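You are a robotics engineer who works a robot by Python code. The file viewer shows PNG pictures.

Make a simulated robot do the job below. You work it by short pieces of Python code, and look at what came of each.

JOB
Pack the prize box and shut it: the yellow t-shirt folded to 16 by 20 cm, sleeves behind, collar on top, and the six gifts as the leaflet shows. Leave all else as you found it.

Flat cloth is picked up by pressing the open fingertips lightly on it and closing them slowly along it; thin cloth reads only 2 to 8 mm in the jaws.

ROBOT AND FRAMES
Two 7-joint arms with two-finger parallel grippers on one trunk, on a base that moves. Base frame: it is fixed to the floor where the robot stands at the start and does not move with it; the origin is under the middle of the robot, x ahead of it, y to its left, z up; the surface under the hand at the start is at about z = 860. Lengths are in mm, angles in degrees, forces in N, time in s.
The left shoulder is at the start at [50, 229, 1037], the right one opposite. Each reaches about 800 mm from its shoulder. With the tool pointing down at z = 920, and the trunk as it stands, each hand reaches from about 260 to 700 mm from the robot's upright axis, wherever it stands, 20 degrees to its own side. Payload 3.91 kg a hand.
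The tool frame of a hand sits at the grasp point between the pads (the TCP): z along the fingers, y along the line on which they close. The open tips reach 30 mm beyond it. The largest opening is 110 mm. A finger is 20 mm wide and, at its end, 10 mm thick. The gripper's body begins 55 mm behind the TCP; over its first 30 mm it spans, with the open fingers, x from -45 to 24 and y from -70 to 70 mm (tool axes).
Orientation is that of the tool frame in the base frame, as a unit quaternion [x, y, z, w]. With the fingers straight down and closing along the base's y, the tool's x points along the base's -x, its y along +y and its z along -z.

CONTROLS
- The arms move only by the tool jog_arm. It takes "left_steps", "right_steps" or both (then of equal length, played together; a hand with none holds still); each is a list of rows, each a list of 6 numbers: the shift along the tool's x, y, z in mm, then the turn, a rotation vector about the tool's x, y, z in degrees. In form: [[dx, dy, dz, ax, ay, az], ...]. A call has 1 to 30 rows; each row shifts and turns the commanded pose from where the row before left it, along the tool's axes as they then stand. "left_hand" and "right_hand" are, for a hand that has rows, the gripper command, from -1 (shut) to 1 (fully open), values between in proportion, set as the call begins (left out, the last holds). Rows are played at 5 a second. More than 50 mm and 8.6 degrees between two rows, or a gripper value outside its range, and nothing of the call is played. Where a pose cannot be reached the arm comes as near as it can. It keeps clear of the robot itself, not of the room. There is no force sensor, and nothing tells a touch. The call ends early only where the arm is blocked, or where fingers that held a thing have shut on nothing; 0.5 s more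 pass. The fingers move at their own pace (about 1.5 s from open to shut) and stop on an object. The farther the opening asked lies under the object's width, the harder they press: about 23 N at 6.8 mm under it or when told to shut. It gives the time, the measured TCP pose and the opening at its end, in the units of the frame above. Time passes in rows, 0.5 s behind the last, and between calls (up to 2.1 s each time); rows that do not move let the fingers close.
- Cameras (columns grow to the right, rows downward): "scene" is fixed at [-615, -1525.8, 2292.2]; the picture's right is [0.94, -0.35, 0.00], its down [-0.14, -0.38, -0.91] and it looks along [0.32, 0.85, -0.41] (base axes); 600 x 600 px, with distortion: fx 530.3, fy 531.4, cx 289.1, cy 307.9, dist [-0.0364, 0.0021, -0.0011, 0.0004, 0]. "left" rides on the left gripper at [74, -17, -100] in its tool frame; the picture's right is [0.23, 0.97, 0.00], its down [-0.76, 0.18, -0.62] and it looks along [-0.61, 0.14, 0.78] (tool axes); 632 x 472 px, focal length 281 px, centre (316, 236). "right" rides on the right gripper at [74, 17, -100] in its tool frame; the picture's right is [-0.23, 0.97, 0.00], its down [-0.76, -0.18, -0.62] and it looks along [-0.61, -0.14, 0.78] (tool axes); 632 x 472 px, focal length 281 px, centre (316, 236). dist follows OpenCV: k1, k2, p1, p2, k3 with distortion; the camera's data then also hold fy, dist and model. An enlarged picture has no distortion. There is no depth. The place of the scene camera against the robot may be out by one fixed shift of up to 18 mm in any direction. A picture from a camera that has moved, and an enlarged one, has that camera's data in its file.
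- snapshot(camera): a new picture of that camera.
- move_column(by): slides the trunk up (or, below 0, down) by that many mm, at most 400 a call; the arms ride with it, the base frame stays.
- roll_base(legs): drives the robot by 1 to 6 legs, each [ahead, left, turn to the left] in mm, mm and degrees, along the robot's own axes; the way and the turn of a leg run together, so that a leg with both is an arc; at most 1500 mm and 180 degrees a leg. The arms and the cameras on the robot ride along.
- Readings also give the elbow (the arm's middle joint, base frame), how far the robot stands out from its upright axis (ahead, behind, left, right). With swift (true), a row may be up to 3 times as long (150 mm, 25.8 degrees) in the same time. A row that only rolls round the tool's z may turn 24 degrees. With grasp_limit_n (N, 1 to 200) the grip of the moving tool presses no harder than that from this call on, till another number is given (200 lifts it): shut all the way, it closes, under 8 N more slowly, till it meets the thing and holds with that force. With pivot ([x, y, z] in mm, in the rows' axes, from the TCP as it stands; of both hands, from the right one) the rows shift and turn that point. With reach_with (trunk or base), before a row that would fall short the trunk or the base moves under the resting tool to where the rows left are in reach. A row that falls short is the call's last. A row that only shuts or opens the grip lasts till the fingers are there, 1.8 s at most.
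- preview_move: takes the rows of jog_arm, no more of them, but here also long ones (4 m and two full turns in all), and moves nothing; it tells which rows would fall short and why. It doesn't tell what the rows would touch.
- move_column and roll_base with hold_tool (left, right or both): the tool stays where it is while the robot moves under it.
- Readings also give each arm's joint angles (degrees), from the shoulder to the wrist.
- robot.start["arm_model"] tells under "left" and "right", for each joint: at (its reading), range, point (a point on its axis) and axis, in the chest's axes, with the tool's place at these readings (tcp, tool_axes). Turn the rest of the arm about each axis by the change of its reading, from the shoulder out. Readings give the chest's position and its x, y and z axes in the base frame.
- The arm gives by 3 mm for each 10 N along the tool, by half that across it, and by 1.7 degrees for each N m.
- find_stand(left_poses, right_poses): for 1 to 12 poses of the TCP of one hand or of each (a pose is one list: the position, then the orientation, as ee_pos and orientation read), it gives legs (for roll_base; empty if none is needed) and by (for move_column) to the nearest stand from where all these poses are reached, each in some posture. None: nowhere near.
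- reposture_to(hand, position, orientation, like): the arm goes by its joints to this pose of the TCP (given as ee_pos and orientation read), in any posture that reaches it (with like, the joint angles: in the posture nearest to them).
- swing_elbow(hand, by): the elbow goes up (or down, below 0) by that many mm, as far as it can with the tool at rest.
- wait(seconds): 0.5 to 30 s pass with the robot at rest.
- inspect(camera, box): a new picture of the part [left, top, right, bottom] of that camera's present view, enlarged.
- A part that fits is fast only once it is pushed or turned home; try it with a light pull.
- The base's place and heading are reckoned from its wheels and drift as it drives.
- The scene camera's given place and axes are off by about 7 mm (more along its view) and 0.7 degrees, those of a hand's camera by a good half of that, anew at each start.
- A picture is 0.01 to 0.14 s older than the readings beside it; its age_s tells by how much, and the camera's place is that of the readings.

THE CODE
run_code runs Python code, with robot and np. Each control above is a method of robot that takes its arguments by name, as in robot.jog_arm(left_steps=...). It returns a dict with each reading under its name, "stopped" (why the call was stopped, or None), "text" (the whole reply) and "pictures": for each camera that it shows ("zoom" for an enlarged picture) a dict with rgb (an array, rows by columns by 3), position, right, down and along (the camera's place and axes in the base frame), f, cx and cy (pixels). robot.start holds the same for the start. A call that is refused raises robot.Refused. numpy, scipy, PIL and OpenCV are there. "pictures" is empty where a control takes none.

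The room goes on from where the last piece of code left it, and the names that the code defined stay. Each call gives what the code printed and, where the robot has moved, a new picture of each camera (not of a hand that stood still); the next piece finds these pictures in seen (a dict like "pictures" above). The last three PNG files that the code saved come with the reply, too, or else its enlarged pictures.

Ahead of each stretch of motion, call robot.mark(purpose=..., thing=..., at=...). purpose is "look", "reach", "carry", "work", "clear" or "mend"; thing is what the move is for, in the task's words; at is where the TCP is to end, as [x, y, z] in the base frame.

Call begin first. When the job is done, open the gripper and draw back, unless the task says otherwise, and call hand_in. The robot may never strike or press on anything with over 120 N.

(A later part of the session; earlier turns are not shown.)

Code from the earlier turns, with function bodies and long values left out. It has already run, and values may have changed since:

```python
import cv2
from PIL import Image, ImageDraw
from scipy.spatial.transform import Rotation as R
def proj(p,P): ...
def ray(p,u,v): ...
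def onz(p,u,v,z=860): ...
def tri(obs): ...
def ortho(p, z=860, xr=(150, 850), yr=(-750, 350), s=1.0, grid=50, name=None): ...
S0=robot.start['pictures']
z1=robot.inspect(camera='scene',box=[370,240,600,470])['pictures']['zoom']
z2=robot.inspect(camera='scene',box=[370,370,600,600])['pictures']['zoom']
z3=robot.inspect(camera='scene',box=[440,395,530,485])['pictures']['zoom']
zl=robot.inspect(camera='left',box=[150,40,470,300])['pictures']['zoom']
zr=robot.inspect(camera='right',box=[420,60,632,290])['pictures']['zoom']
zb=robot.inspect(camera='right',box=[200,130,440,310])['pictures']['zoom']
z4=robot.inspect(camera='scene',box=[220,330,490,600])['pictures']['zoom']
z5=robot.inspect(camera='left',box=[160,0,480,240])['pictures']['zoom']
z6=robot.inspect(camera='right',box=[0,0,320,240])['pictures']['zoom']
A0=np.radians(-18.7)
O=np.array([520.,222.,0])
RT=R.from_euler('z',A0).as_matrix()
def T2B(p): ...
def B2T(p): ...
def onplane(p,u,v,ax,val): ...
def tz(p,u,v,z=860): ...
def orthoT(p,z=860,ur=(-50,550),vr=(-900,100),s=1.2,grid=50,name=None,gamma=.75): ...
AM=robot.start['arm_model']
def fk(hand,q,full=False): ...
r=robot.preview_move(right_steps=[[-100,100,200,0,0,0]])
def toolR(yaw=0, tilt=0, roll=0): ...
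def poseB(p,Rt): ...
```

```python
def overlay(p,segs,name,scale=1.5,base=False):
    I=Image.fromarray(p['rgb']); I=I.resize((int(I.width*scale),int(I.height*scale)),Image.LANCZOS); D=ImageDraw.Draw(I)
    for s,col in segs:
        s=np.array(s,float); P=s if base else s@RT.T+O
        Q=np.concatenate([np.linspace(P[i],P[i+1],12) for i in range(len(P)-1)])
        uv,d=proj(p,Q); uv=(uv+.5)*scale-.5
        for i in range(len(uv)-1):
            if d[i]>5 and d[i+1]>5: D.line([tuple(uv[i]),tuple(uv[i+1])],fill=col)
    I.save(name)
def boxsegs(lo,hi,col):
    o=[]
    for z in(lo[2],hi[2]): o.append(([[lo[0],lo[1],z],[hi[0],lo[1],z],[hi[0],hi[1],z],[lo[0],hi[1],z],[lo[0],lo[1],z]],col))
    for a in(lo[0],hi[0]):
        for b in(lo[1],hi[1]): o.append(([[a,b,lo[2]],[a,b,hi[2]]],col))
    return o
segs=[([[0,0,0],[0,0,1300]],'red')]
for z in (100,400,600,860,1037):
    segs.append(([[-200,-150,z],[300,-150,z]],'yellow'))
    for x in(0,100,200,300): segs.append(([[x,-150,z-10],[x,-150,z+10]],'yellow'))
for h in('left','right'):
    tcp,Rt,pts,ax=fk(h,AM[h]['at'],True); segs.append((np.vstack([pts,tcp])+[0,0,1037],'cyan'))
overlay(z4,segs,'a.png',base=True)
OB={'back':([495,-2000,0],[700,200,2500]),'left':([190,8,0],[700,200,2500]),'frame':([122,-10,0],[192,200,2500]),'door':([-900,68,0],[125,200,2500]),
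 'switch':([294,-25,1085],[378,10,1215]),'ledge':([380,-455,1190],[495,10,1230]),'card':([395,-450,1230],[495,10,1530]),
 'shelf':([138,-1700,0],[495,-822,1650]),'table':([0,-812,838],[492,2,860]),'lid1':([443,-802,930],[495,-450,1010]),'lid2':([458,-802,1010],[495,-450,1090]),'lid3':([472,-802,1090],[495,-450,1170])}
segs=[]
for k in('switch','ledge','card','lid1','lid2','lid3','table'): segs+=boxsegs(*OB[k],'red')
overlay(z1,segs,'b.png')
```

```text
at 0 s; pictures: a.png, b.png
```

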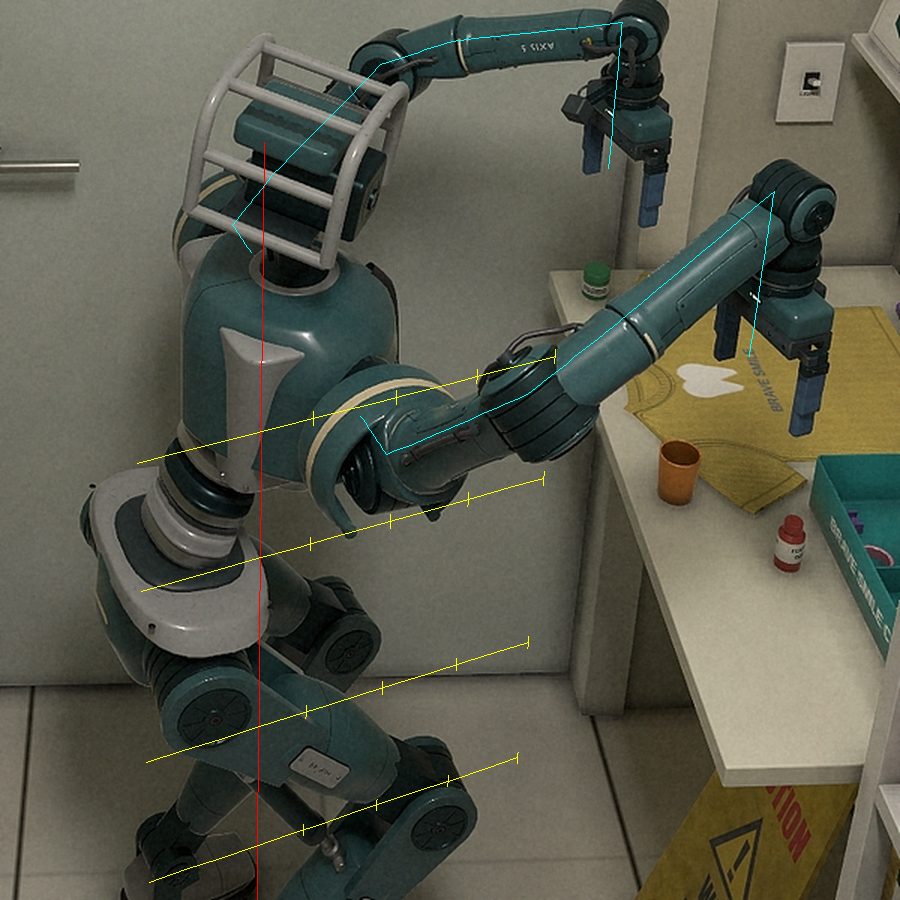

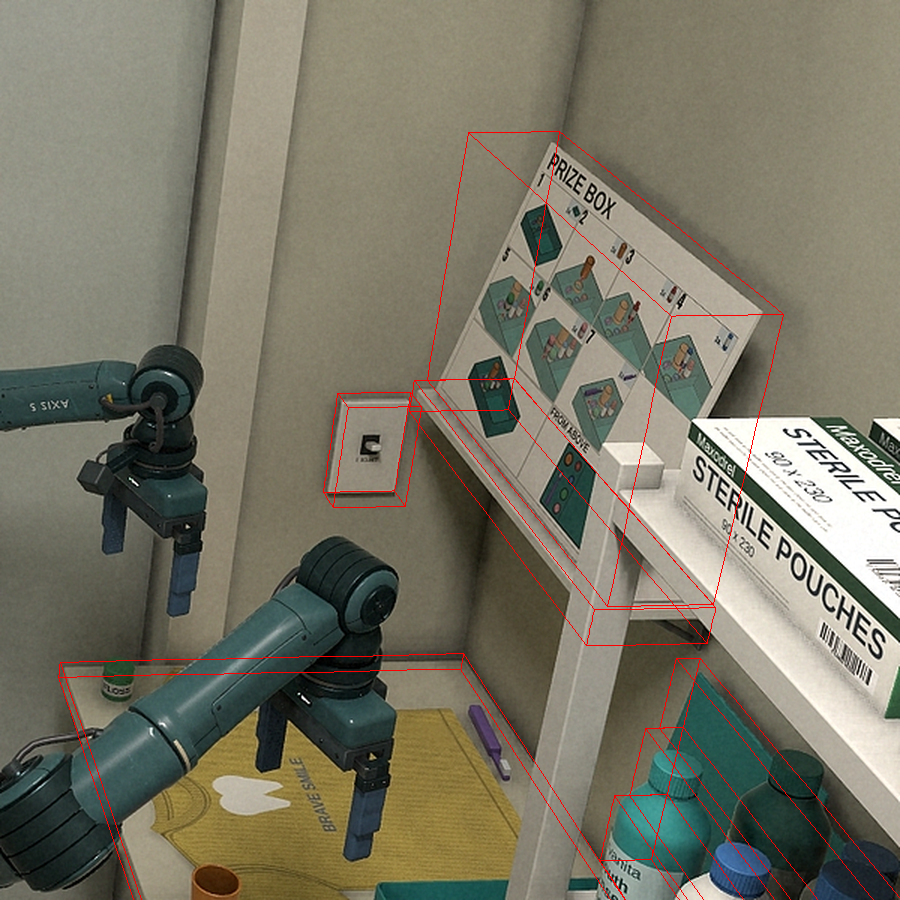

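```python
LO={h:np.array(AM[h]['range'])[:,0] for h in AM};HI={h:np.array(AM[h]['range'])[:,1] for h in AM}
def rodr(a,t):
    K=np.array([[0,-a[2],a[1]],[a[2],0,-a[0]],[-a[1],a[0],0]]);return np.eye(3)+np.sin(t)*K+(1-np.cos(t))*K@K
_P={h:np.array(AM[h]['point'],float) for h in AM};_A={h:np.array(AM[h]['axis'])/np.linalg.norm(AM[h]['axis'],axis=1)[:,None] for h in AM}
_TA={h:R.from_matrix(np.array(AM[h]['tool_axes']).T).as_matrix() for h in AM}
def fk(hand,q,full=False):
    m=AM[hand]; Rm=np.eye(3); t=np.zeros(3); pts=np.zeros((7,3)); axs=np.zeros((7,3))
    for i in range(7):
        p=_P[hand][i];a=_A[hand][i]; pts[i]=Rm@p+t; axs[i]=Rm@a
        Ri=rodr(a,np.radians(q[i]-m['at'][i])); t=t+Rm@(p-Ri@p); Rm=Rm@Ri
    tcp=Rm@np.array(m['tcp'])+t; Rt=Rm@_TA[hand]
    return (tcp,Rt,pts,axs) if full else (tcp,Rt)
def rotvec(M):
    return R.from_matrix(M).as_rotvec()
def ik(hand,p,Rt,q0,qpref=None,it=60,k=0.15):
    q=np.array(q0,float)
    for n in range(it):
        tcp,Rc,pts,axs=fk(hand,q,True)
        e=np.r_[p-tcp,300*rotvec(Rt@Rc.T)]
        if qpref is None and np.linalg.norm(e)<0.05: break
        J=np.vstack([np.cross(axs,tcp-pts).T,300*axs.T])
        Ji=J.T@np.linalg.inv(J@J.T+100*np.eye(6))
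        dq=Ji@e
        if qpref is not None and n<it-12:
            g=np.radians(qpref-q)*np.array([.3,1,1,0,.3,.3,.1])
            g+=np.radians(np.maximum(LO[hand]+15-q,0)-np.maximum(q-HI[hand]+15,0))*6
            dq+=(np.eye(7)-np.linalg.pinv(J)@J)@g*k
        dq*=min(1,0.3/max(abs(dq).max(),1e-9))
        q=np.clip(q+np.degrees(dq),LO[hand],HI[hand])
    tcp,Rc=fk(hand,q); return q,np.linalg.norm(np.r_[p-tcp,300*rotvec(Rt@Rc.T)])
QN=np.array([20,15,0,80,0,-70,0.])
def chestT(st):  # stand (u,v,heading,z)
    return np.array([st[0],st[1],st[3]],float),R.from_euler('z',st[2],degrees=True).as_matrix()
def ikT(hand,st,p,Rt,q0=QN,pref=True):
    c,Rc=chestT(st); return ik(hand,Rc.T@(np.array(p,float)-c),Rc.T@Rt,q0,QN if pref else None)
def spheres(hand,st,q,w=60):
    c,Rc=chestT(st); tcp,Rt,pts,axs=fk(hand,q,True); pts=pts@Rc.T+c; tcp=Rc@tcp+c; Rt=Rc@Rt
    S=[]
    for t in np.linspace(0,1,5): S.append((*(pts[1]*(1-t)+pts[3]*t),65))
    for t in np.linspace(.2,1,5): S.append((*(pts[3]*(1-t)+pts[5]*t),52))
    S+=[tuple(x) for x in toolsph(hand,tcp,Rt,w)]
    return np.array(S)
def toolsph(hand,tcp,Rt,w=60):
    L=[(0,0,-190,55),(0,0,-140,48),(74,-17 if hand=='left' else 17,-110,30)]
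    for y in(-55,0,55): L+=[(-10,y,-85,36)]
    for y in(-1,1): L+=[(0,y*(w/2+5),20,10),(0,y*(w/2+8),-10,12),(0,y*(w/2+12),-40,16)]
    L=np.array(L,float); return np.c_[L[:,:3]@Rt.T+tcp,L[:,3]]
def clear(S,skip=('table',)):
    best=(1e9,None,None)
    for k,(lo,hi) in OB.items():
        if k in skip: continue
        d=np.linalg.norm(np.maximum(np.maximum(np.array(lo)-S[:,:3],S[:,:3]-np.array(hi)),0),axis=1)-S[:,3]
        if d.min()<best[0]: best=(round(float(d.min())),k,int(d.argmin()))
    return best
def chestclear(S,st):
    c,Rc=chestT(st); P=(S[4:,:3]-c)@Rc
    return round(float((np.linalg.norm(np.maximum(np.maximum(np.array([-100,-130,-260])-P,P-np.array([150,130,330])),0),axis=1)-S[4:,3]).min()))
def report(st,L):
    for nm,h,p,o in L:
        q,e=ikT(h,st,p,toolR(*o)); S=spheres(h,st,q)
        print(f'{nm:10s}',h[0],q.round().astype(int),'err',round(e),'elbow',S[4,:3].round(),clear(S),'chest',chestclear(S,st))
L=[('cup','right',(60,-440,925),(0,20)),('cupring','right',(400,-490,930),(0,20)),('cupring hi','right',(380,-490,1010),(0,20)),('red','right',(145,-545,925),(0,20)),('redring','right',(405,-555,930),(0,20)),
('timer','left',(250,-62,930),(75,20)),('floss','left',(50,-55,915),(75,20)),('pink','left',(320,-62,915),(75,20)),('bluering','left',(355,-555,930),(0,20)),('pinkring','left',(240,-555,930),(0,20)),
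('brush','left',(455,-150,890),(0,35)),('brush','left',(455,-150,890),(-90,0,25)),('holder','left',(280,-490,900),(0,0))]
for st in[(-230,-520,0,1200),(-230,-500,0,1260)]:
    print(st);report(st,L)
```

```text
(-230, -520, 0, 1200)
cup        r [  -1  -23  -54  114  -34 -115   36] err 3 elbow [-171. -613.  921.] (261, 'shelf', 0) chest -52
cupring    r [ 59 -18 -28  42   5 -85  32] err 0 elbow [  81. -645. 1067.] (27, 'lid1', 13) chest 96
cupring hi r [ 62 -16 -30  55   9 -99  34] err 0 elbow [  89. -654. 1077.] (19, 'ledge', 10) chest 104
red        r [   9  -15  -34  119  -21 -115   23] err 7 elbow [-119. -660.  909.] (187, 'shelf', 13) chest -51
redring    r [ 54 -12 -21  54   2 -89  24] err 0 elbow [  75. -677. 1037.] (22, 'lid1', 13) chest 92
timer      l [  32   11   20   91  -19 -111   44] err 0 elbow [  -3. -227.  953.] (21, 'frame', 15) chest 115
floss      l [   7    0   41  130  -18 -115   22] err 13 elbow [-125. -279.  895.] (43, 'frame', 16) chest 55
pink       l [  41   18    7   70   -8 -103   56] err 0 elbow [  28. -192.  992.] (39, 'left', 15) chest 161
bluering   l [ 50 -15 -32  61   4 -94  35] err 0 elbow [  59. -382. 1024.] (72, 'lid1', 13) chest 74
pinkring   l [  33  -12  -39   92   -2 -110   40] err 0 elbow [  -5. -369.  955.] (176, 'shelf', 13) chest 13
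brush      l [ 47  15   3  52  15 -66 -12] err 0 elbow [  54. -211. 1011.] (19, 'back', 19) chest 158
brush      l [  56   15    0   39   14  -71 -102] err 0 elbow [  81. -212. 1051.] (-10, 'back', 19) chest 175
holder     l [  42   -9  -27   73   13 -114   31] err 0 elbow [  37. -348.  985.] (91, 'ledge', 10) chest 59
(-230, -500, 0, 1260)
cup        r [  -3  -15  -53  113  -28 -107   40] err 0 elbow [-186. -636.  964.] (266, 'shelf', 0) chest -52
cupring    r [ 54 -17 -25  40   1 -77  29] err 0 elbow [  70. -632. 1103.] (27, 'lid1', 13) chest 85
cupring hi r [ 54 -14 -28  57   5 -94  31] err 0 elbow [  72. -644. 1100.] (19, 'ledge', 10) chest 88
red        r [   2   -9  -32  117  -17 -105   24] err 0 elbow [-150. -670.  956.] (186, 'shelf', 13) chest -31
redring    r [ 49 -11 -18  50  -1 -81  21] err 0 elbow [  61. -663. 1076.] (22, 'lid1', 13) chest 80
timer      l [  24   15   11   89   -8 -106   57] err 0 elbow [ -39. -185.  997.] (21, 'frame', 15) chest 125
floss      l [ -14   15   26  126    3 -108   55] err 0 elbow [-232. -182.  967.] (46, 'frame', 13) chest 126
pink       l [ 37  17   4  67  -7 -96  61] err 0 elbow [  14. -181. 1034.] (39, 'left', 15) chest 146
bluering   l [ 48 -18 -33  50   2 -83  37] err 0 elbow [  49. -377. 1079.] (72, 'lid1', 13) chest 64
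pinkring   l [ 29 -13 -41  84  -4 -99  42] err 0 elbow [ -24. -355. 1005.] (176, 'shelf', 13) chest -7
brush      l [ 46  12   2  44  14 -56 -12] err 0 elbow [  51. -205. 1063.] (19, 'back', 16) chest 146
brush      l [  56   12   -1   28   12  -61 -102] err 0 elbow [  83. -206. 1108.] (-10, 'back', 19) chest 166
holder     l [  39  -12  -27   65    8 -104   30] err 0 elbow [  22. -344. 1036.] (91, 'ledge', 10) chest 41
at 0 s; pictures: none, as the robot has not moved
```

```python
from scipy.spatial.transform import Slerp
ST=dict(robot.start); LOG=[]
def upd(r):
    for k,v in r.items():
        if k not in('pictures',): ST[k]=v
    return r
def stand():
    c=B2T(ST['chest position']); ax=np.array(ST['chest axes'][0]); 
    return (c[0],c[1],np.degrees(np.arctan2(ax[1],ax[0])-A0),c[2])
def cur(h): return B2T(ST[h+'_ee_pos']), RT.T@R.from_quat(ST[h+'_orientation']).as_matrix()
def ytr(Rt):
    M=Rt@np.diag([-1,1,-1.]); e=R.from_matrix(M).as_euler('ZXY',degrees=True); return np.array([e[0],-e[2],e[1]])
def status(r=None):
    if r is not None and r.get('stopped'): print('STOPPED:',r['stopped'])
    for h in('left','right'):
        p,Rt=cur(h); print(h,p.round(1),'ytr',ytr(Rt).round(1),'w',ST[h+'_gripper_width'],'q',np.round(ST[h+'_joint angles']).astype(int),'elbow',B2T(ST[h+'_elbow']).round())
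    print('stand',np.round(stand(),1),'t',ST['clock'])
def keep(r,tag):
    for c,p in r['pictures'].items():
        if c in('left','right'):
            p=dict(p); p['hand']=c; p['tcp'],p['Rt']=cur(c); p['w']=ST[c+'_gripper_width']; p['tag']=tag; PICS[tag+'_'+c[0]]=p
PICS={}
keep(robot.start,'s0')
def asR(o): return o if np.ndim(o)==2 else toolR(*o)
def path(h,wps,step=40,ang=7,blend=30,ease=True,start=None,n=None):
    # wps: [(pos,orientation)], corners rounded; returns poses, one a row
    p0,R0=start if start is not None else cur(h)
    P=[np.array(p0,float)];Q=[R0]
    for p,o in wps: P.append(np.array(p,float)); Q.append(Q[-1] if o is None else asR(o))
    L=[max(np.linalg.norm(P[i+1]-P[i]),np.degrees(np.linalg.norm(rotvec(Q[i].T@Q[i+1])))*step/ang,1e-3) for i in range(len(P)-1)]
    s=np.r_[0,np.cumsum(L)]; sl=Slerp(s,R.from_matrix(np.array(Q))); P=np.array(P)
    def at(t):
        b=min(blend,t,s[-1]-t); ts=np.clip(t+np.linspace(-b,b,9),0,s[-1])
        return np.array([np.interp(ts,s,P[:,k]).mean() for k in range(3)]), sl(ts).mean().as_matrix()
    N=n or int(np.ceil(s[-1]/step))+(1 if ease and s[-1]>step*.5 else 0)
    wts=np.ones(N)
    if ease and N>2: wts[0]=.6;wts[-1]=.4
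    T=np.cumsum(wts)/wts.sum()*s[-1]
    return [at(min(t,s[-1])) for t in T]
def rows(h,poses,start=None):
    p,Rt=start if start is not None else cur(h); out=[]
    for q,Q in poses:
        out.append([float(x) for x in np.r_[Rt.T@(q-p),np.degrees(rotvec(Rt.T@Q))]]); p,Rt=q,Q
    return out
def check(h,poses,w=60,st=None,q=None,skip=('table',),verbose=True):
    st=st or stand(); q=np.array(ST[h+'_joint angles']) if q is None else q; worst=(1e9,);me=0;ch=1e9;mm=1e9
    for i,(p,Q) in enumerate(poses):
        q,e=ikT(h,st,p,Q,q,pref=False); me=max(me,e); S=spheres(h,st,q,w); c=clear(S,skip)+(i,); ch=min(ch,chestclear(S,st)); mm=min(mm,np.minimum(q-LO[h],HI[h]-q).min())
        if c[0]<worst[0]: worst=c
    if verbose: print(h,'rows',len(poses),'clear',worst,'ikerr',round(me,1),'chest',ch,'margin',round(mm),'q_end',q.round())
    return q
def jog(left=None,right=None,lg=None,rg=None,tag=None,quiet=False,**kw):
    a={}
    if left is not None: a['left_steps']=rows('left',left)
    if right is not None: a['right_steps']=rows('right',right)
    n=max(len(v) for v in a.values())
    for k in a: a[k]+= [[0.]*6]*(n-len(a[k]))
    if lg is not None: a['left_hand']=lg
    if rg is not None: a['right_hand']=rg
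    r=upd(robot.jog_arm(**a,**kw))
    if tag: keep(r,tag)
    if not quiet or r['stopped']: status(r)
    if 'short' in r['text']: print(r['text'])
    return r
def G(w): return float(np.clip(w/55-1,-1,1))
def mark(purpose,thing,p): robot.mark(purpose=purpose,thing=thing,at=[float(round(x)) for x in T2B(p)])
st=stand(); st=(st[0],st[1],st[2],1247); print(st)
for h,p,o in[('right',(30,-460,1020),(10,20)),('left',(-90,-230,1060),(10,30))]:
    q1,e=ikT(h,st,p,toolR(*o)); print(h,q1.round(),e)
    q0=np.array(ST[h+'_joint angles'])
    for t in np.linspace(0,1,11):
        S=spheres(h,st,q0*(1-t)+q1*t,110); print(round(t,1),S[-6:,:3].mean(0).round(),clear(S,()),chestclear(S,st))
```

```text
(np.float64(-421.4053218169734), np.float64(-376.9047157363955), np.float64(18.7), 1247)
right [  28.   39.  -28.  131.   39. -114.   55.] 2.6875200620654625e-13
0.0 [  40. -657. 1436.] (100, 'shelf', 13) 243
0.1 [  86. -638. 1397.] (81, 'shelf', 13) 280
0.2 [ 127. -616. 1382.] (50, 'shelf', 10) 303
0.3 [ 164. -608. 1380.] (34, 'shelf', 10) 330
0.4 [ 199. -617. 1370.] (36, 'shelf', 10) 341
0.5 [ 229. -632. 1334.] (57, 'shelf', 10) 340
0.6 [ 245. -634. 1269.] (57, 'shelf', 12) 317
0.7 [ 236. -609. 1185.] (105, 'shelf', 12) 283
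0.8 [ 193. -559. 1105.] (181, 'shelf', 7) 241
0.9 [ 118. -502. 1050.] (148, 'table', 19) 194
1.0 [  27. -461. 1029.] (131, 'table', 19) 129
left [   7.  -23.  -34.  132.  -33. -115.    0.] 26.924564981592134
0.0 [ -14. -300. 1430.] (147, 'door', 0) -10
0.1 [  30. -377. 1306.] (147, 'door', 0) 44
0.2 [  19. -472. 1215.] (147, 'door', 0) 85
0.3 [ -23. -563. 1183.] (147, 'door', 0) 112
0.4 [ -63. -625. 1209.] (147, 'door', 0) 122
0.5 [ -76. -638. 1270.] (147, 'door', 0) 83
0.6 [ -51. -594. 1324.] (147, 'door', 0) 48
0.7 [  -7. -503. 1333.] (147, 'door', 0) 38
0.8 [  21. -391. 1279.] (147, 'door', 0) 12
0.9 [-1.000e+00 -2.890e+02  1.177e+03] (147, 'door', 0) -47
1.0 [ -86. -220. 1068.] (147, 'door', 0) -52
at 0 s; pictures: none, as the robot has not moved
```

```python
def best(h,st,p,Rt,w=60,q0=None,verbose=True,nm=''):
    res=[]
    for q2,q3 in[(0,0),(15,0),(30,-25),(50,-45),(70,-50)]:
        c,Rc=chestT(st); pref=QN.copy();pref[1]=q2;pref[2]=q3
        q,e=ik(h,Rc.T@(np.array(p,float)-c),Rc.T@Rt,pref,pref); S=spheres(h,st,q,w)
        mm=np.minimum(q-LO[h],HI[h]-q).min(); cl=clear(S); ch=chestclear(S,st)
        res.append((min(mm*2,40)+min(ch,40)+min(cl[0],40)-e*10-q2*.05,q,e,S,cl,ch,mm))
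    s,q,e,S,cl,ch,mm=max(res,key=lambda x:x[0])
    if verbose: print(f'{nm:10s}',h[0],q.round().astype(int),'err',round(e),'elbow',S[4,:3].round(),cl,'chest',ch,'margin',round(mm))
    return q
L=[('cup',(60,-440,925),(-15,20)),('cupring',(400,-490,930),(0,20)),('cupring hi',(380,-490,1010),(0,20)),('red',(145,-545,925),(-25,20)),('red hi',(145,-545,1000),(-25,20)),('redring',(405,-555,930),(0,20)),
('timer',(250,-62,930),(70,25)),('floss',(50,-55,915),(70,20)),('floss hi',(50,-100,990),(70,20)),('pink',(320,-62,915),(70,25)),('bluering',(355,-555,930),(0,25)),('pinkring',(240,-555,930),(0,25))]
for st in[(-250,-590,0,1230)]:
    print(st)
    for nm,p,o in L: best('left',st,p,toolR(*o),nm=nm)
st=stand(); st=(st[0],st[1],st[2],1230)
for q1 in([-35,15,0,115,0,-55,0],[-30,25,10,115,0,-55,0]):
    q1=np.array(q1,float); print(fk('right',q1)[0].round(),ytr(fk('right',q1)[1]).round())
    q0=np.array(ST['right_joint angles'])
    for t in np.linspace(0,1,9):
        S=spheres('right',st,q0*(1-t)+q1*t,110); print(round(t,1),S[-6:,:3].mean(0).round(),clear(S,()),chestclear(S,st))
```

```text
(-250, -590, 0, 1230)
cup        l [   6   33  -36  141   21 -105   37] err 0 elbow [-156. -204.  965.] (207, 'door', 4) chest 31 margin 3
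cupring    l [ 54   0 -30  53  16 -84  24] err 0 elbow [  61. -374. 1063.] (27, 'lid1', 14) chest 118 margin 23
cupring hi l [ 63  10 -46  66  35 -93  36] err 0 elbow [  80. -323. 1102.] (19, 'ledge', 10) chest 162 margin 22
red        l [ 38  24 -60 118  34 -97  44] err 0 elbow [ -12. -249. 1009.] (202, 'shelf', 13) chest 103 margin 18
red hi     l [  54   26  -63  122   48 -102   53] err 0 elbow [  36. -243. 1067.] (183, 'frame', 4) chest 111 margin 13
redring    l [ 65  -4 -52  40  33 -76  35] err 0 elbow [  84. -397. 1109.] (22, 'lid1', 14) chest 129 margin 19
timer      l [ 36  55 -32  79  37 -89  78] err 0 elbow [ -77. -112. 1091.] (22, 'frame', 15) chest 284 margin 26
floss      l [ 22 101 -58 115  60 -56 104] err 0 elbow [-205.  -53. 1273.] (51, 'frame', 13) chest 295 margin 29
floss hi   l [ 35 105 -56 127  67 -70 104] err 0 elbow [-228.  -57. 1289.] (60, 'door', 4) chest 255 margin 17
pink       l [ 45  21  10  55 -11 -86  48] err 0 elbow [  16. -245. 1039.] (40, 'left', 19) chest 179 margin 29
bluering   l [ 46  -3 -35  68  10 -87  34] err 0 elbow [  34. -391. 1028.] (72, 'lid1', 16) chest 86 margin 20
pinkring   l [ 46  15 -60  99  25 -96  60] err 0 elbow [  24. -298. 1024.] (176, 'shelf', 13) chest 135 margin 19
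[ 267. -306. -501.] [  9.  24. -12.]
0.0 [  40. -657. 1419.] (100, 'shelf', 13) 243
0.1 [ 103. -651. 1327.] (53, 'shelf', 10) 296
0.2 [ 147. -638. 1247.] (3, 'shelf', 10) 330
0.4 [ 177. -634. 1173.] (-9, 'shelf', 10) 344
0.5 [ 190. -643. 1094.] (19, 'shelf', 10) 335
0.6 [ 178. -659. 1000.] (34, 'shelf', 12) 305
0.8 [ 128. -663.  895.] (-30, 'table', 15) 256
0.9 [  40. -640.  799.] (-19, 'table', 14) 186
1.0 [ -75. -581.  738.] (43, 'table', 13) 114
[ 329. -427. -432.] [  4.  31. -27.]
0.0 [  40. -657. 1419.] (100, 'shelf', 13) 243
0.1 [ 100. -645. 1342.] (64, 'shelf', 10) 292
0.2 [ 145. -629. 1281.] (17, 'shelf', 10) 326
0.4 [ 181. -626. 1229.] (-2, 'shelf', 10) 343
0.5 [ 205. -642. 1172.] (9, 'shelf', 10) 341
0.6 [ 211. -673. 1096.] (23, 'shelf', 12) 321
0.8 [ 185. -700.  999.] (16, 'shelf', 12) 284
0.9 [ 120. -704.  894.] (-16, 'table', 21) 232
1.0 [  21. -675.  806.] (-16, 'table', 18) 168
at 0 s; pictures: none, as the robot has not moved
```

```python
def armdist(S1,S2): return round(float((np.linalg.norm(S1[2:,None,:3]-S2[None,2:,:3],axis=2)-S1[2:,None,3]-S2[None,2:,3]).min()))
def jpath(h,st,q0,q1,qo,w=110):
    o='left' if h=='right' else 'right'; So=spheres(o,st,qo,110); cl=(1e9,);ad=1e9;ch=1e9;dev=0
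    a=fk(h,q0)[0];b=fk(h,q1)[0]
    for t in np.linspace(0,1,17):
        q=q0*(1-t)+q1*t;S=spheres(h,st,q,w); c=clear(S,()); cl=c if c[0]<cl[0] else cl; ad=min(ad,armdist(S,So)); ch=min(ch,chestclear(S[:],st) if t>.15 else 1e9)
        x=fk(h,q)[0]; s=np.clip((x-a)@(b-a)/((b-a)@(b-a)),0,1); dev=max(dev,np.linalg.norm(x-a-s*(b-a)))
    return cl,ad,ch,round(dev)
def iksw(h,st,p,Rt,q2,q3):
    c,Rc=chestT(st); pref=QN.copy();pref[1]=q2;pref[2]=q3
    return ik(h,Rc.T@(np.array(p,float)-c),Rc.T@Rt,pref,pref)
qL0=np.array(ST['left_joint angles']);qR0=np.array(ST['right_joint angles'])
for p,o in[((30,-450,1000),(15,20)),((-20,-470,1020),(25,20))]:
  for q2,q3 in[(15,0),(50,-45),(80,-50)]:
    q1,e=iksw('right',st,p,toolR(*o),q2,q3); print('R',p,q1.round(),round(e),jpath('right',st,qR0,q1,qL0))
for p,o in[((-50,-170,1040),(0,20)),((-80,-200,1080),(0,30)),((20,-200,1040),(0,20)),((-120,-150,1000),(0,30))]:
  for q2,q3 in[(15,0),(50,-45)]:
    q1,e=iksw('left',st,p,toolR(*o),q2,q3); print('L',p,q1.round(),round(e),jpath('left',st,qL0,q1,qR0))
```

```text
R (30, -450, 1000) [  28.   37.  -28.  130.   39. -113.   50.] 0 ((31, 'shelf', 10), 171, 130, 228)
R (30, -450, 1000) [  40.   50.  -45.  130.   49. -102.   62.] 0 ((34, 'shelf', 10), 171, 130, 216)
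R (30, -450, 1000) [ 46.  53. -51. 130.  52. -99.  65.] 0 ((34, 'shelf', 10), 171, 130, 212)
R (-20, -470, 1020) [  26.   47.  -27.  142.   50. -112.   50.] 0 ((56, 'shelf', 10), 182, 93, 204)
R (-20, -470, 1020) [  37.   57.  -40.  142.   56. -101.   58.] 0 ((58, 'shelf', 10), 182, 93, 194)
R (-20, -470, 1020) [ 45.  61. -49. 142.  59. -96.  62.] 0 ((58, 'shelf', 10), 182, 93, 190)
L (-50, -170, 1040) [  49.   22.  -48.  121.   46. -114.   48.] 0 ((-26, 'door', 4), 94, 72, 227)
L (-50, -170, 1040) [  60.   29.  -59.  121.   55. -105.   56.] 0 ((-62, 'door', 4), 115, 69, 209)
L (-80, -200, 1080) [  55.   23.  -53.  133.   45. -115.   60.] 0 ((-31, 'door', 4), 82, 69, 231)
L (-80, -200, 1080) [  66.   29.  -64.  133.   53. -106.   69.] 0 ((-63, 'door', 4), 101, 65, 209)
L (20, -200, 1040) [  48.    6.  -42.  104.   31. -115.   35.] 0 ((51, 'door', 4), 65, 67, 254)
L (20, -200, 1040) [  61.   17.  -58.  104.   49. -104.   49.] 0 ((-10, 'door', 4), 100, 63, 226)
L (-120, -150, 1000) [  14.   17.  -29.  141.   16. -114.   24.] 0 ((40, 'door', 4), 86, 54, 273)
L (-120, -150, 1000) [  34.   38.  -50.  141.   34. -102.   52.] 0 ((-65, 'door', 4), 146, 61, 218)
at 0 s; pictures: none, as the robot has not moved
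```

```python
qhip=np.array([-35,15,0,130,0,-35,0.]); print(fk('right',qhip)[0].round())
for s in[(-250,-590,0,1230),(-260,-520,5,1230),(-270,-470,5,1230)]:
  for p,o in[((200,-190,1020),(50,25)),((130,-230,1050),(30,25))]:
    for q2,q3 in[(15,0),(50,-45),(80,-50)]:
        q1,e=iksw('left',s,p,toolR(*o),q2,q3); print(s,p,q1.round(),round(e),jpath('left',s,qL0,q1,qhip))
```

```text
[ 356. -259. -351.]
(-250, -590, 0, 1230) (200, -190, 1020) [  33.   -7.   26.  114.  -33. -113.    6.] 0 ((-36, 'shelf', 13), 264, 45, 274)
(-250, -590, 0, 1230) (200, -190, 1020) [  38.   64.  -34.  114.   48. -102.   82.] 0 ((-17, 'card', 12), 360, 98, 258)
(-250, -590, 0, 1230) (200, -190, 1020) [ 45.  67. -44. 114.  51. -98.  85.] 0 ((-20, 'card', 12), 369, 96, 257)
(-250, -590, 0, 1230) (130, -230, 1050) [  15.   59.   -4.  134.   49. -111.   64.] 0 ((-10, 'shelf', 16), 320, 107, 224)
(-250, -590, 0, 1230) (130, -230, 1050) [ 31.  79. -29. 134.  60. -93.  77.] 0 ((-10, 'card', 19), 353, 110, 224)
(-250, -590, 0, 1230) (130, -230, 1050) [ 43.  82. -42. 134.  62. -90.  78.] 0 ((-10, 'card', 19), 364, 106, 221)
(-260, -520, 5, 1230) (200, -190, 1020) [  31.  -11.    9.  110.  -34. -115.   19.] 1 ((-12, 'shelf', 17), 244, 21, 290)
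(-260, -520, 5, 1230) (200, -190, 1020) [  55.   48.  -52.  110.   45. -108.   89.] 0 ((-12, 'card', 20), 355, 81, 238)
(-260, -520, 5, 1230) (200, -190, 1020) [  59.   50.  -58.  110.   48. -105.   92.] 0 ((-13, 'card', 21), 361, 80, 237)
(-260, -520, 5, 1230) (130, -230, 1050) [  27.  -23.   12.  131.  -43. -115.  -14.] 44 ((11, 'shelf', 13), 189, -15, 346)
(-260, -520, 5, 1230) (130, -230, 1050) [  55.   56.  -52.  131.   54. -107.   84.] 0 ((5, 'card', 19), 343, 85, 199)
(-260, -520, 5, 1230) (130, -230, 1050) [  59.   57.  -57.  131.   56. -105.   86.] 0 ((5, 'card', 19), 348, 84, 199)
(-270, -470, 5, 1230) (200, -190, 1020) [  31.  -15.    3.  108.  -37. -115.   25.] 4 ((-4, 'shelf', 16), 234, 9, 303)
(-270, -470, 5, 1230) (200, -190, 1020) [  60.   41.  -60.  108.   46. -110.   96.] 0 ((-12, 'card', 20), 346, 74, 234)
(-270, -470, 5, 1230) (200, -190, 1020) [  64.   43.  -64.  108.   49. -107.   98.] 0 ((-12, 'card', 20), 347, 73, 233)
(-270, -470, 5, 1230) (130, -230, 1050) [  24.  -23.    1.  128.  -44. -115.   -4.] 51 ((35, 'shelf', 16), 179, -30, 350)
(-270, -470, 5, 1230) (130, -230, 1050) [  64.   47.  -62.  128.   54. -110.   92.] 0 ((8, 'door', 4), 325, 76, 199)
(-270, -470, 5, 1230) (130, -230, 1050) [  67.   48.  -66.  128.   56. -107.   94.] 0 ((4, 'door', 4), 326, 74, 199)
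at 0 s; pictures: none, as the robot has not moved
```

```python
import time
rng=np.random.default_rng(0); res=[]
qRc,_=iksw('right',st,(-10,-470,1020),toolR(22,20),50,-45)
for i in range(2500):
    q1=np.array([rng.uniform(10,90),rng.uniform(0,50),rng.uniform(-80,0),rng.uniform(70,135),rng.uniform(-20,70),rng.uniform(-108,-50),rng.uniform(-30,70)])
    p,Rt=fk('left',q1); c,Rc=chestT(st); p=Rc@p+c; e=ytr(Rc@Rt)
    if p[2]<1000 or p[2]>1200 or abs(e[2])>30 or e[1]>55 or p[1]<-260: continue
    cl,ad,ch,dev=jpath('left',st,qL0,q1,qR0)
    res.append((min(cl[0],ad,ch+10)-max(dev-195,0),q1.round(),p.round(),e.round(),cl,ad,ch,dev))
res.sort(key=lambda x:-x[0])
for x in res[:10]: print(x)
```

```text
(14, array([ 56.,   4., -54.,  93.,  24., -89.,  13.]), array([ 110., -247., 1055.]), array([-23.,  37.,  17.]), (55, 'door', 4), 91, 62, 236)
(10, array([ 86.,   2., -75.,  72.,  40., -95.,  28.]), array([ 159., -198., 1136.]), array([-7., 30., 30.]), (58, 'door', 4), 110, 41, 236)
(6, array([ 48.,   6., -38.,  99.,  30., -76., -24.]), array([ 122., -229., 1106.]), array([-43.,  49.,  29.]), (49, 'door', 4), 51, 67, 238)
(4, array([ 56.,   6., -35.,  92.,  30., -77.,  49.]), array([ 156., -192., 1157.]), array([  7.,  51., -29.]), (43, 'door', 4), 41, 61, 232)
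(1, array([ 59.,  14., -49.,  81.,  49., -58., -17.]), array([ 179., -198., 1082.]), array([-39.,  53.,  17.]), (6, 'door', 4), 101, 62, 200)
(1, array([ 87.,   8., -73.,  90.,  38., -92.,  41.]), array([ 130., -224., 1181.]), array([-3., 46., 22.]), (24, 'door', 4), 95, 43, 218)
(-2, array([ 71.,  12., -53.,  79.,  68., -67.,   8.]), array([ 155., -248., 1144.]), array([-33.,  49., -11.]), (8, 'door', 4), 85, 54, 205)
(-5, array([  87.,    8.,  -73.,   89.,   58., -101.,   22.]), array([  75., -240., 1137.]), array([-30.,  18.,  22.]), (27, 'door', 4), 89, 43, 227)
(-7, array([ 45.,   2., -20.,  83.,  38., -95.,  18.]), array([ 112., -154., 1027.]), array([  0.,  26., -24.]), (36, 'frame', 15), 38, 66, 238)
(-9, array([  54.,    9.,  -39.,   91.,   50., -104.,    8.]), array([  59., -198., 1048.]), array([-27.,  21.,  -7.]), (31, 'door', 4), 67, 64, 235)
at 0 s; pictures: none, as the robot has not moved
```

```python
from scipy.optimize import minimize
def sc(q1,full=False):
    p,Rt=fk('left',q1); c,Rc=chestT(st); p=Rc@p+c; e=ytr(Rc@Rt)
    cl,ad,ch,dev=jpath('left',st,qL0,q1,qR0)
    s=min(cl[0],ad,ch+10,75)-max(dev-185,0)-max(1020-p[2],0)-max(p[2]-1200,0)*.3-max(abs(e[2])-25,0)-max(e[1]-65,0)-max(-280-p[1],0)*.5-max(p[0]-90,0)*.5-max(q1[5]+25,0)*2-max(-108-q1[5],0)*2-max(q1[3]-135,0)*2
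    return (round(s),q1.round(),p.round(),e.round(),cl,ad,ch,dev) if full else s
for seed in([56,4,-54,100,24,-60,13],[20,15,-20,120,20,-50,0]):
    q=np.array(seed,float); s=sc(q)
    for i in range(900):
        q2=q+rng.normal(size=7)*np.array([6,3,6,5,8,8,10])*(rng.random(7)<.5); s2=sc(q2)
        if s2>=s: q,s=q2,s2
    print(sc(q,True))
```

```text
(22, array([ 38.,   4., -44., 100.,  23., -71.,  19.]), array([  95., -281., 1023.]), array([-19.,  52.,  -7.]), (74, 'door', 4), 76, 72, 234)
(20, array([ 19.,   8., -12., 107.,  50., -66.,  -7.]), array([  60., -150., 1024.]), array([-23.,  65., -23.]), (65, 'door', 4), 65, 77, 230)
at 0 s; pictures: none, as the robot has not moved
```

```python
mark('reach','the six gifts (raise the trunk to working height)',cur('left')[0])
r=upd(robot.move_column(by=195,hold_tool='left')); print(r['text']); status(r)
```

```text
clock: 3.4
left_ee_pos: [410.4, -57.8, 1209.3]
left_orientation: [0.003, 1.0, -0.003, 0.003]
left_gripper_width: 109.9
left_joint angles: [149.8, -11.2, -136.2, 81.4, -14.0, 69.1, -132.0]
left_elbow: [214.0, 155.0, 1485.0]
right_ee_pos: [347.3, -413.1, 1410.6]
right_orientation: [0.001, 1.0, 0.0, 0.0]
right_gripper_width: 109.9
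right_joint angles: [-3.8, 135.9, 26.8, 75.1, -46.0, 115.4, -171.4]
right_elbow: [83.1, -438.0, 1459.0]
trunk travel left (down, up): [-452.0, 51.0]
robot x, y, heading: [-4.8, -1.8, 0.2]
stands out: [460.0, 300.0, 300.0, 510.0]
chest position: [0.1, 0.0, 1232.3]
chest axes: [[1.0, 0.0, 0.0], [0.0, 1.0, 0.0], [0.0, 0.0, 1.0]]
left [ -14.1 -300.2 1209.3] ytr [18.4  0.3 -0.3] w 109.9 q [ 150  -11 -136   81  -14   69 -132] elbow [-268. -162. 1485.]
right [  40.  -656.9 1410.6] ytr [18.6 -0.   0. ] w 109.9 q [  -4  136   27   75  -46  115 -171] elbow [-202. -765. 1459.]
stand [-421.3 -377.    18.7 1232.3] t 3.4
at 3 s; pictures: scene, right
```

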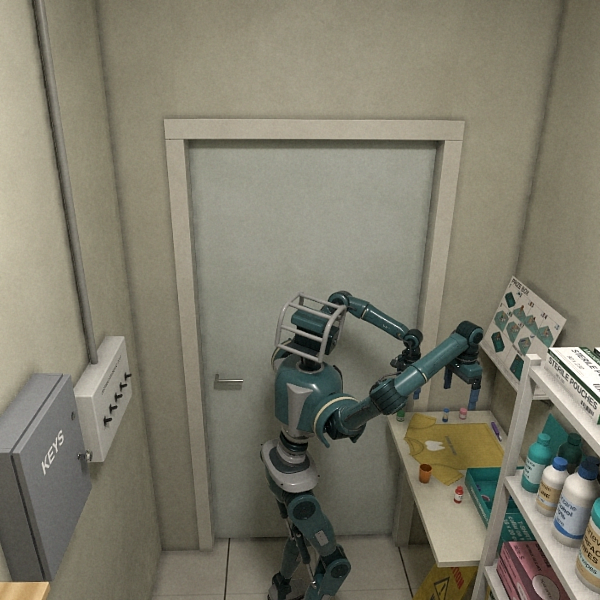

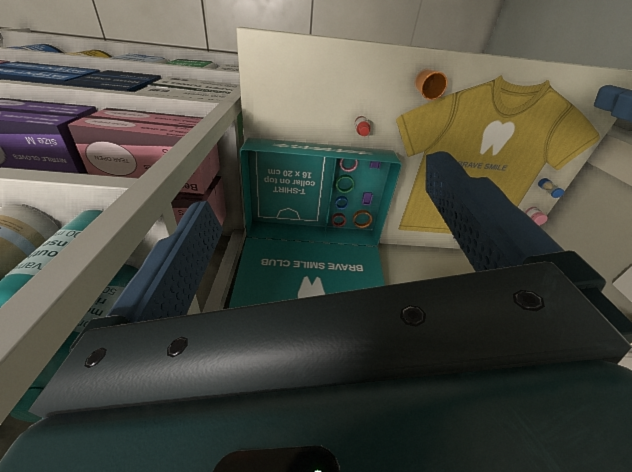

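```python
def hires(cam,tag,box=None,k=3):
    W,H=(600,600) if cam=='scene' else (632,472)
    box=box or [0,0,W,H]
    base=robot.snapshot(camera=cam)['pictures'][cam]
    p={kk:base[kk] for kk in('position','right','down','along')}
    tw,th=W/k,H/k; nx=int(np.ceil((box[2]-box[0])/(tw-4))); ny=int(np.ceil((box[3]-box[1])/(th-4)))
    f=base['f']*k; w=int((box[2]-box[0])*k); h=int((box[3]-box[1])*k); cx=(base['cx']-box[0])*k; cy=(base['cy']-box[1])*k
    img=np.zeros((h,w,3),'u1'); X,Y=np.meshgrid(np.arange(w),np.arange(h))
    for y0 in np.linspace(box[1],max(box[3]-th,box[1]),ny):
        for x0 in np.linspace(box[0],max(box[2]-tw,box[0]),nx):
            b=[int(x0),int(y0),min(int(np.ceil(x0+tw)),W),min(int(np.ceil(y0+th)),H)]
            z=robot.inspect(camera=cam,box=b)['pictures']['zoom']
            U=((X+.5-cx)/f*z['f']+z['cx']-.5).astype('f4');V=((Y+.5-cy)/f*z['f']+z['cy']-.5).astype('f4')
            m=(U>=0)&(V>=0)&(U<=z['rgb'].shape[1]-1)&(V<=z['rgb'].shape[0]-1)
            img[m]=cv2.remap(np.ascontiguousarray(z['rgb']),U,V,cv2.INTER_CUBIC)[m]
    p.update(rgb=img,f=f,cx=cx-.5,cy=cy-.5,tag=tag,hand=cam)
    if cam!='scene': p['tcp'],p['Rt']=cur(cam); p['w']=ST[cam+'_gripper_width']
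    PICS[tag]=p; return p
def show(p,name,box=None,scale=1,gamma=.8,ticks=50):
    im=p['rgb']; box=box or [0,0,im.shape[1],im.shape[0]]
    im=np.clip(255*(im[box[1]:box[3],box[0]:box[2]]/255.)**gamma,0,255).astype('u1')
    I=Image.fromarray(im); I=I.resize((int(I.width*scale),int(I.height*scale)),Image.LANCZOS); D=ImageDraw.Draw(I)
    if ticks:
        for x in range(-(-box[0]//ticks)*ticks,box[2],ticks): D.line([((x-box[0]+.5)*scale,0),((x-box[0]+.5)*scale,6)],fill='red'); D.text(((x-box[0])*scale+2,6),str(x),fill='red')
        for y in range(-(-box[1]//ticks)*ticks,box[3],ticks): D.line([(0,(y-box[1]+.5)*scale),(6,(y-box[1]+.5)*scale)],fill='red'); D.text((8,(y-box[1])*scale-4),str(y),fill='red')
    I.save(name)
t0=time.time()
p1=hires('right','r1',[220,10,632,310],4); ps=hires('scene','sc1',[380,395,530,530],6); pl=hires('left','l1',[0,0,480,300],3)
print(time.time()-t0)
show(p1,'a.png',ticks=100);show(ps,'b.png',ticks=100);orthoT(p1,name='c.png')
```

```text
15.15684461593628
at 3 s; pictures: a.png, b.png, c.png
```

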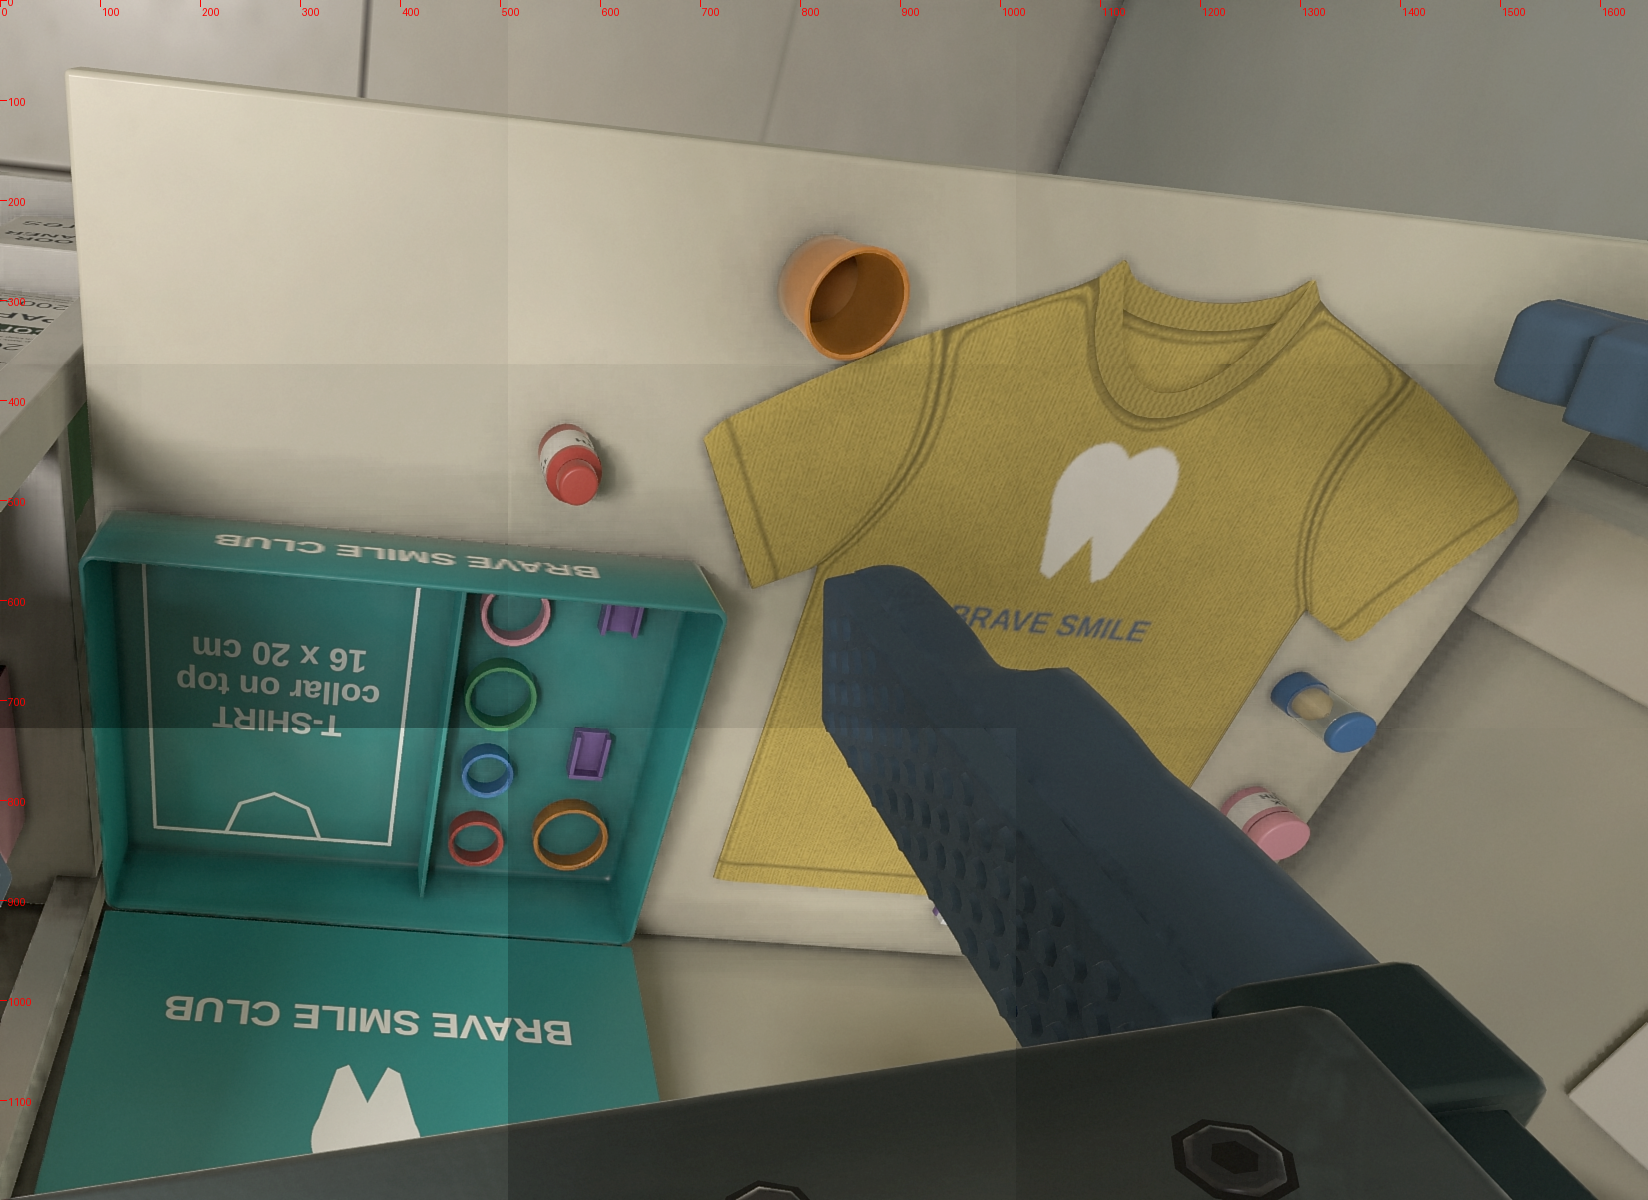

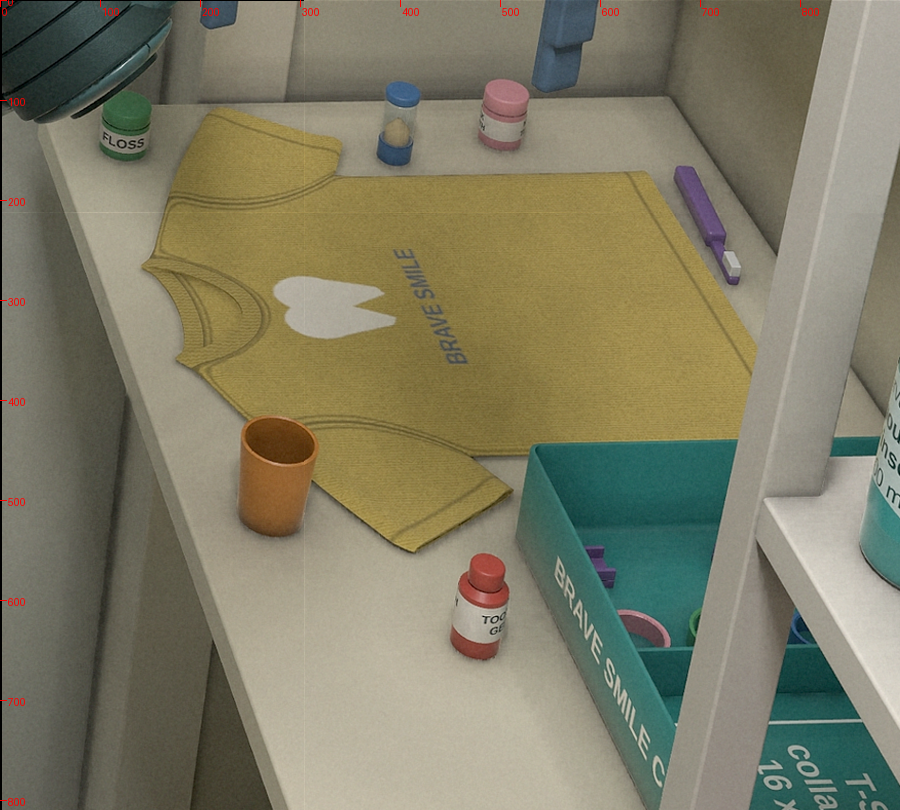

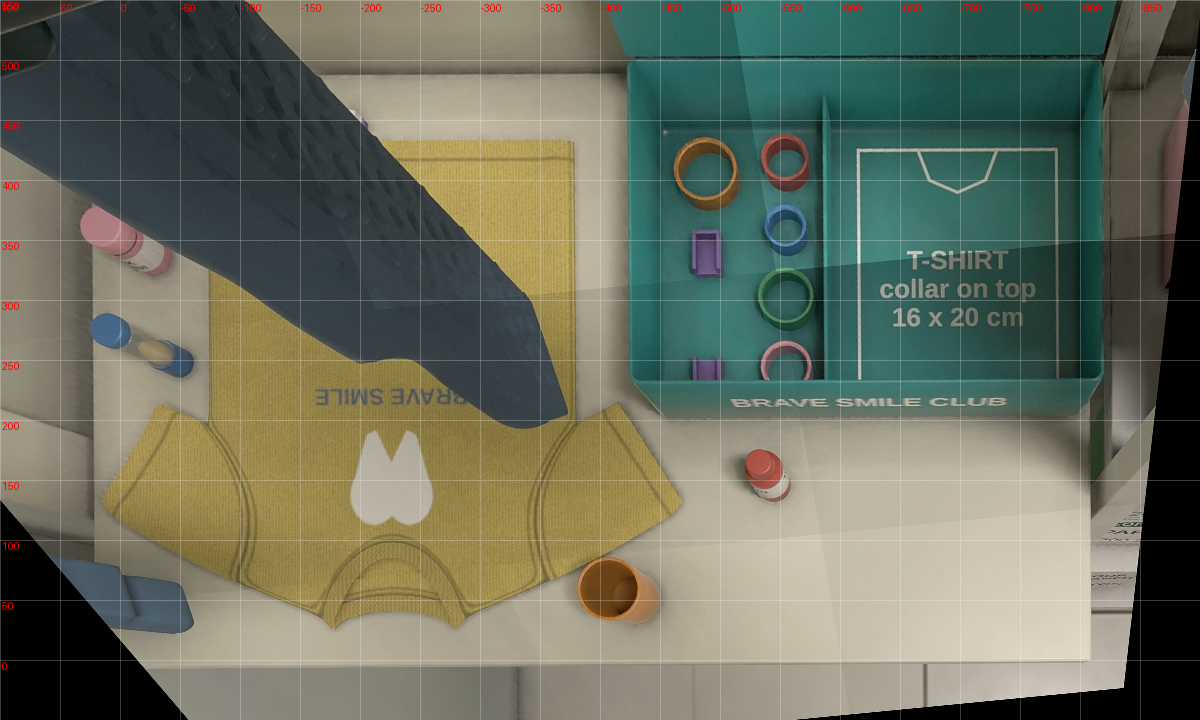

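```python
def orthoraw(p,z,ur,vr,s):
    return np.array(orthoT(p,z,ur,vr,s,grid=0,gamma=1).convert('L')).astype('f4')
def shiftbetween(pa,pb,z,ur,vr,s=3):
    a=orthoraw(pa,z,ur,vr,s);b=orthoraw(pb,z,ur,vr,s)
    hp=lambda x: cv2.GaussianBlur(x,(0,0),1.5)-cv2.GaussianBlur(x,(0,0),10)
    a=hp(a);b=hp(b); m=int(22*s)
    c=cv2.matchTemplate(b,a[m:-m,m:-m],cv2.TM_CCOEFF_NORMED); i,j=np.unravel_index(c.argmax(),c.shape)
    def sub(l,c0,r): return 0.5*(l-r)/(l-2*c0+r)
    di=sub(c[i-1,j],c[i,j],c[i+1,j]) if 0<i<c.shape[0]-1 else 0; dj=sub(c[i,j-1],c[i,j],c[i,j+1]) if 0<j<c.shape[1]-1 else 0
    return np.round([-(i+di-m)/s,-(j+dj-m)/s,c.max()],2)
for z in(850,860,870,880):
    print(z,'collar',shiftbetween(zr,p1,z,(10,130),(-310,-170)),'tooth',shiftbetween(zr,p1,z,(90,215),(-290,-160)),'text',shiftbetween(zb,p1,z,(250,370),(-790,-600)),'outline',shiftbetween(zb,p1,z,(360,460),(-800,-590)),'| L-R collar',shiftbetween(pl,p1,z,(10,130),(-310,-170)))
```

```text
850 collar [-0.76 -4.3   0.89] tooth [-1.56 -4.63  0.95] text [-3.59  0.75  0.93] outline [-4.82  0.26  0.93] | L-R collar [-6.13 17.31  0.79]
860 collar [-0.09 -1.64  0.92] tooth [-0.49 -1.86  0.97] text [-1.33  0.62  0.96] outline [-1.91  0.42  0.97] | L-R collar [-4.3  12.87  0.8 ]
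870 collar [0.66 1.13 0.92] tooth [0.72 1.05 0.99] text [0.97 0.47 0.96] outline [1.1  0.52 0.98] | L-R collar [-2.41  8.41  0.78]
880 collar [1.42 4.06 0.91] tooth [2.12 4.1  0.97] text [3.31 0.32 0.94] outline [4.15 0.47 0.95] | L-R collar [-0.52  4.02  0.71]
at 3 s; pictures: none, as the robot has not moved
```

```python
st=stand(); qL0=np.array(ST['left_joint angles']);qR0=np.array(ST['right_joint angles'])
for seed in([56,4,-54,100,24,-60,13],[20,15,-20,120,20,-50,0]):
    q=np.array(seed,float); s=sc(q)
    for i in range(900):
        q2=q+rng.normal(size=7)*np.array([6,3,6,5,8,8,10])*(rng.random(7)<.5); s2=sc(q2)
        if s2>=s: q,s=q2,s2
    print(sc(q,True))
    for t in np.linspace(0,1,9):
        S=spheres('left',st,qL0*(1-t)+q*t,110); print(round(t,1),S[-6:,:3].mean(0).round(),clear(S,()),chestclear(S,st))
```

```text
(65, array([  84.,    0., -105.,  101.,   22., -105.,   95.]), array([  51., -266., 1047.]), array([22., 65., 16.]), (67, 'door', 4), 170, 55, 185)
0.0 [ -14. -300. 1220.] (147, 'door', 0) 4
0.1 [  15. -364. 1181.] (147, 'door', 0) 39
0.2 [  39. -416. 1164.] (131, 'door', 4) 70
0.4 [  64. -445. 1161.] (116, 'door', 4) 97
0.5 [  89. -445. 1158.] (103, 'door', 4) 120
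0.6 [ 107. -420. 1146.] (91, 'door', 4) 138
0.8 [ 109. -376. 1120.] (81, 'door', 4) 146
0.9 [  88. -323. 1085.] (73, 'door', 4) 127
1.0 [  43. -270. 1051.] (67, 'door', 4) 108
(42, array([ 67.,  -0., -89., 105.,   8., -99.,  73.]), array([  31., -337., 1039.]), array([ 4., 58., 13.]), (76, 'door', 4), 165, 65, 190)
0.0 [ -14. -300. 1220.] (147, 'door', 0) 4
0.1 [   4. -373. 1168.] (145, 'door', 4) 46
0.2 [  13. -439. 1145.] (128, 'door', 4) 83
0.4 [  23. -483. 1142.] (112, 'door', 4) 113
0.5 [  38. -499. 1146.] (100, 'door', 4) 135
0.6 [  55. -485. 1143.] (90, 'door', 4) 128
0.8 [  64. -447. 1124.] (82, 'door', 4) 106
0.9 [  56. -395. 1088.] (78, 'door', 4) 89
1.0 [  22. -339. 1044.] (76, 'door', 4) 75
at 3 s; pictures: none, as the robot has not moved
```

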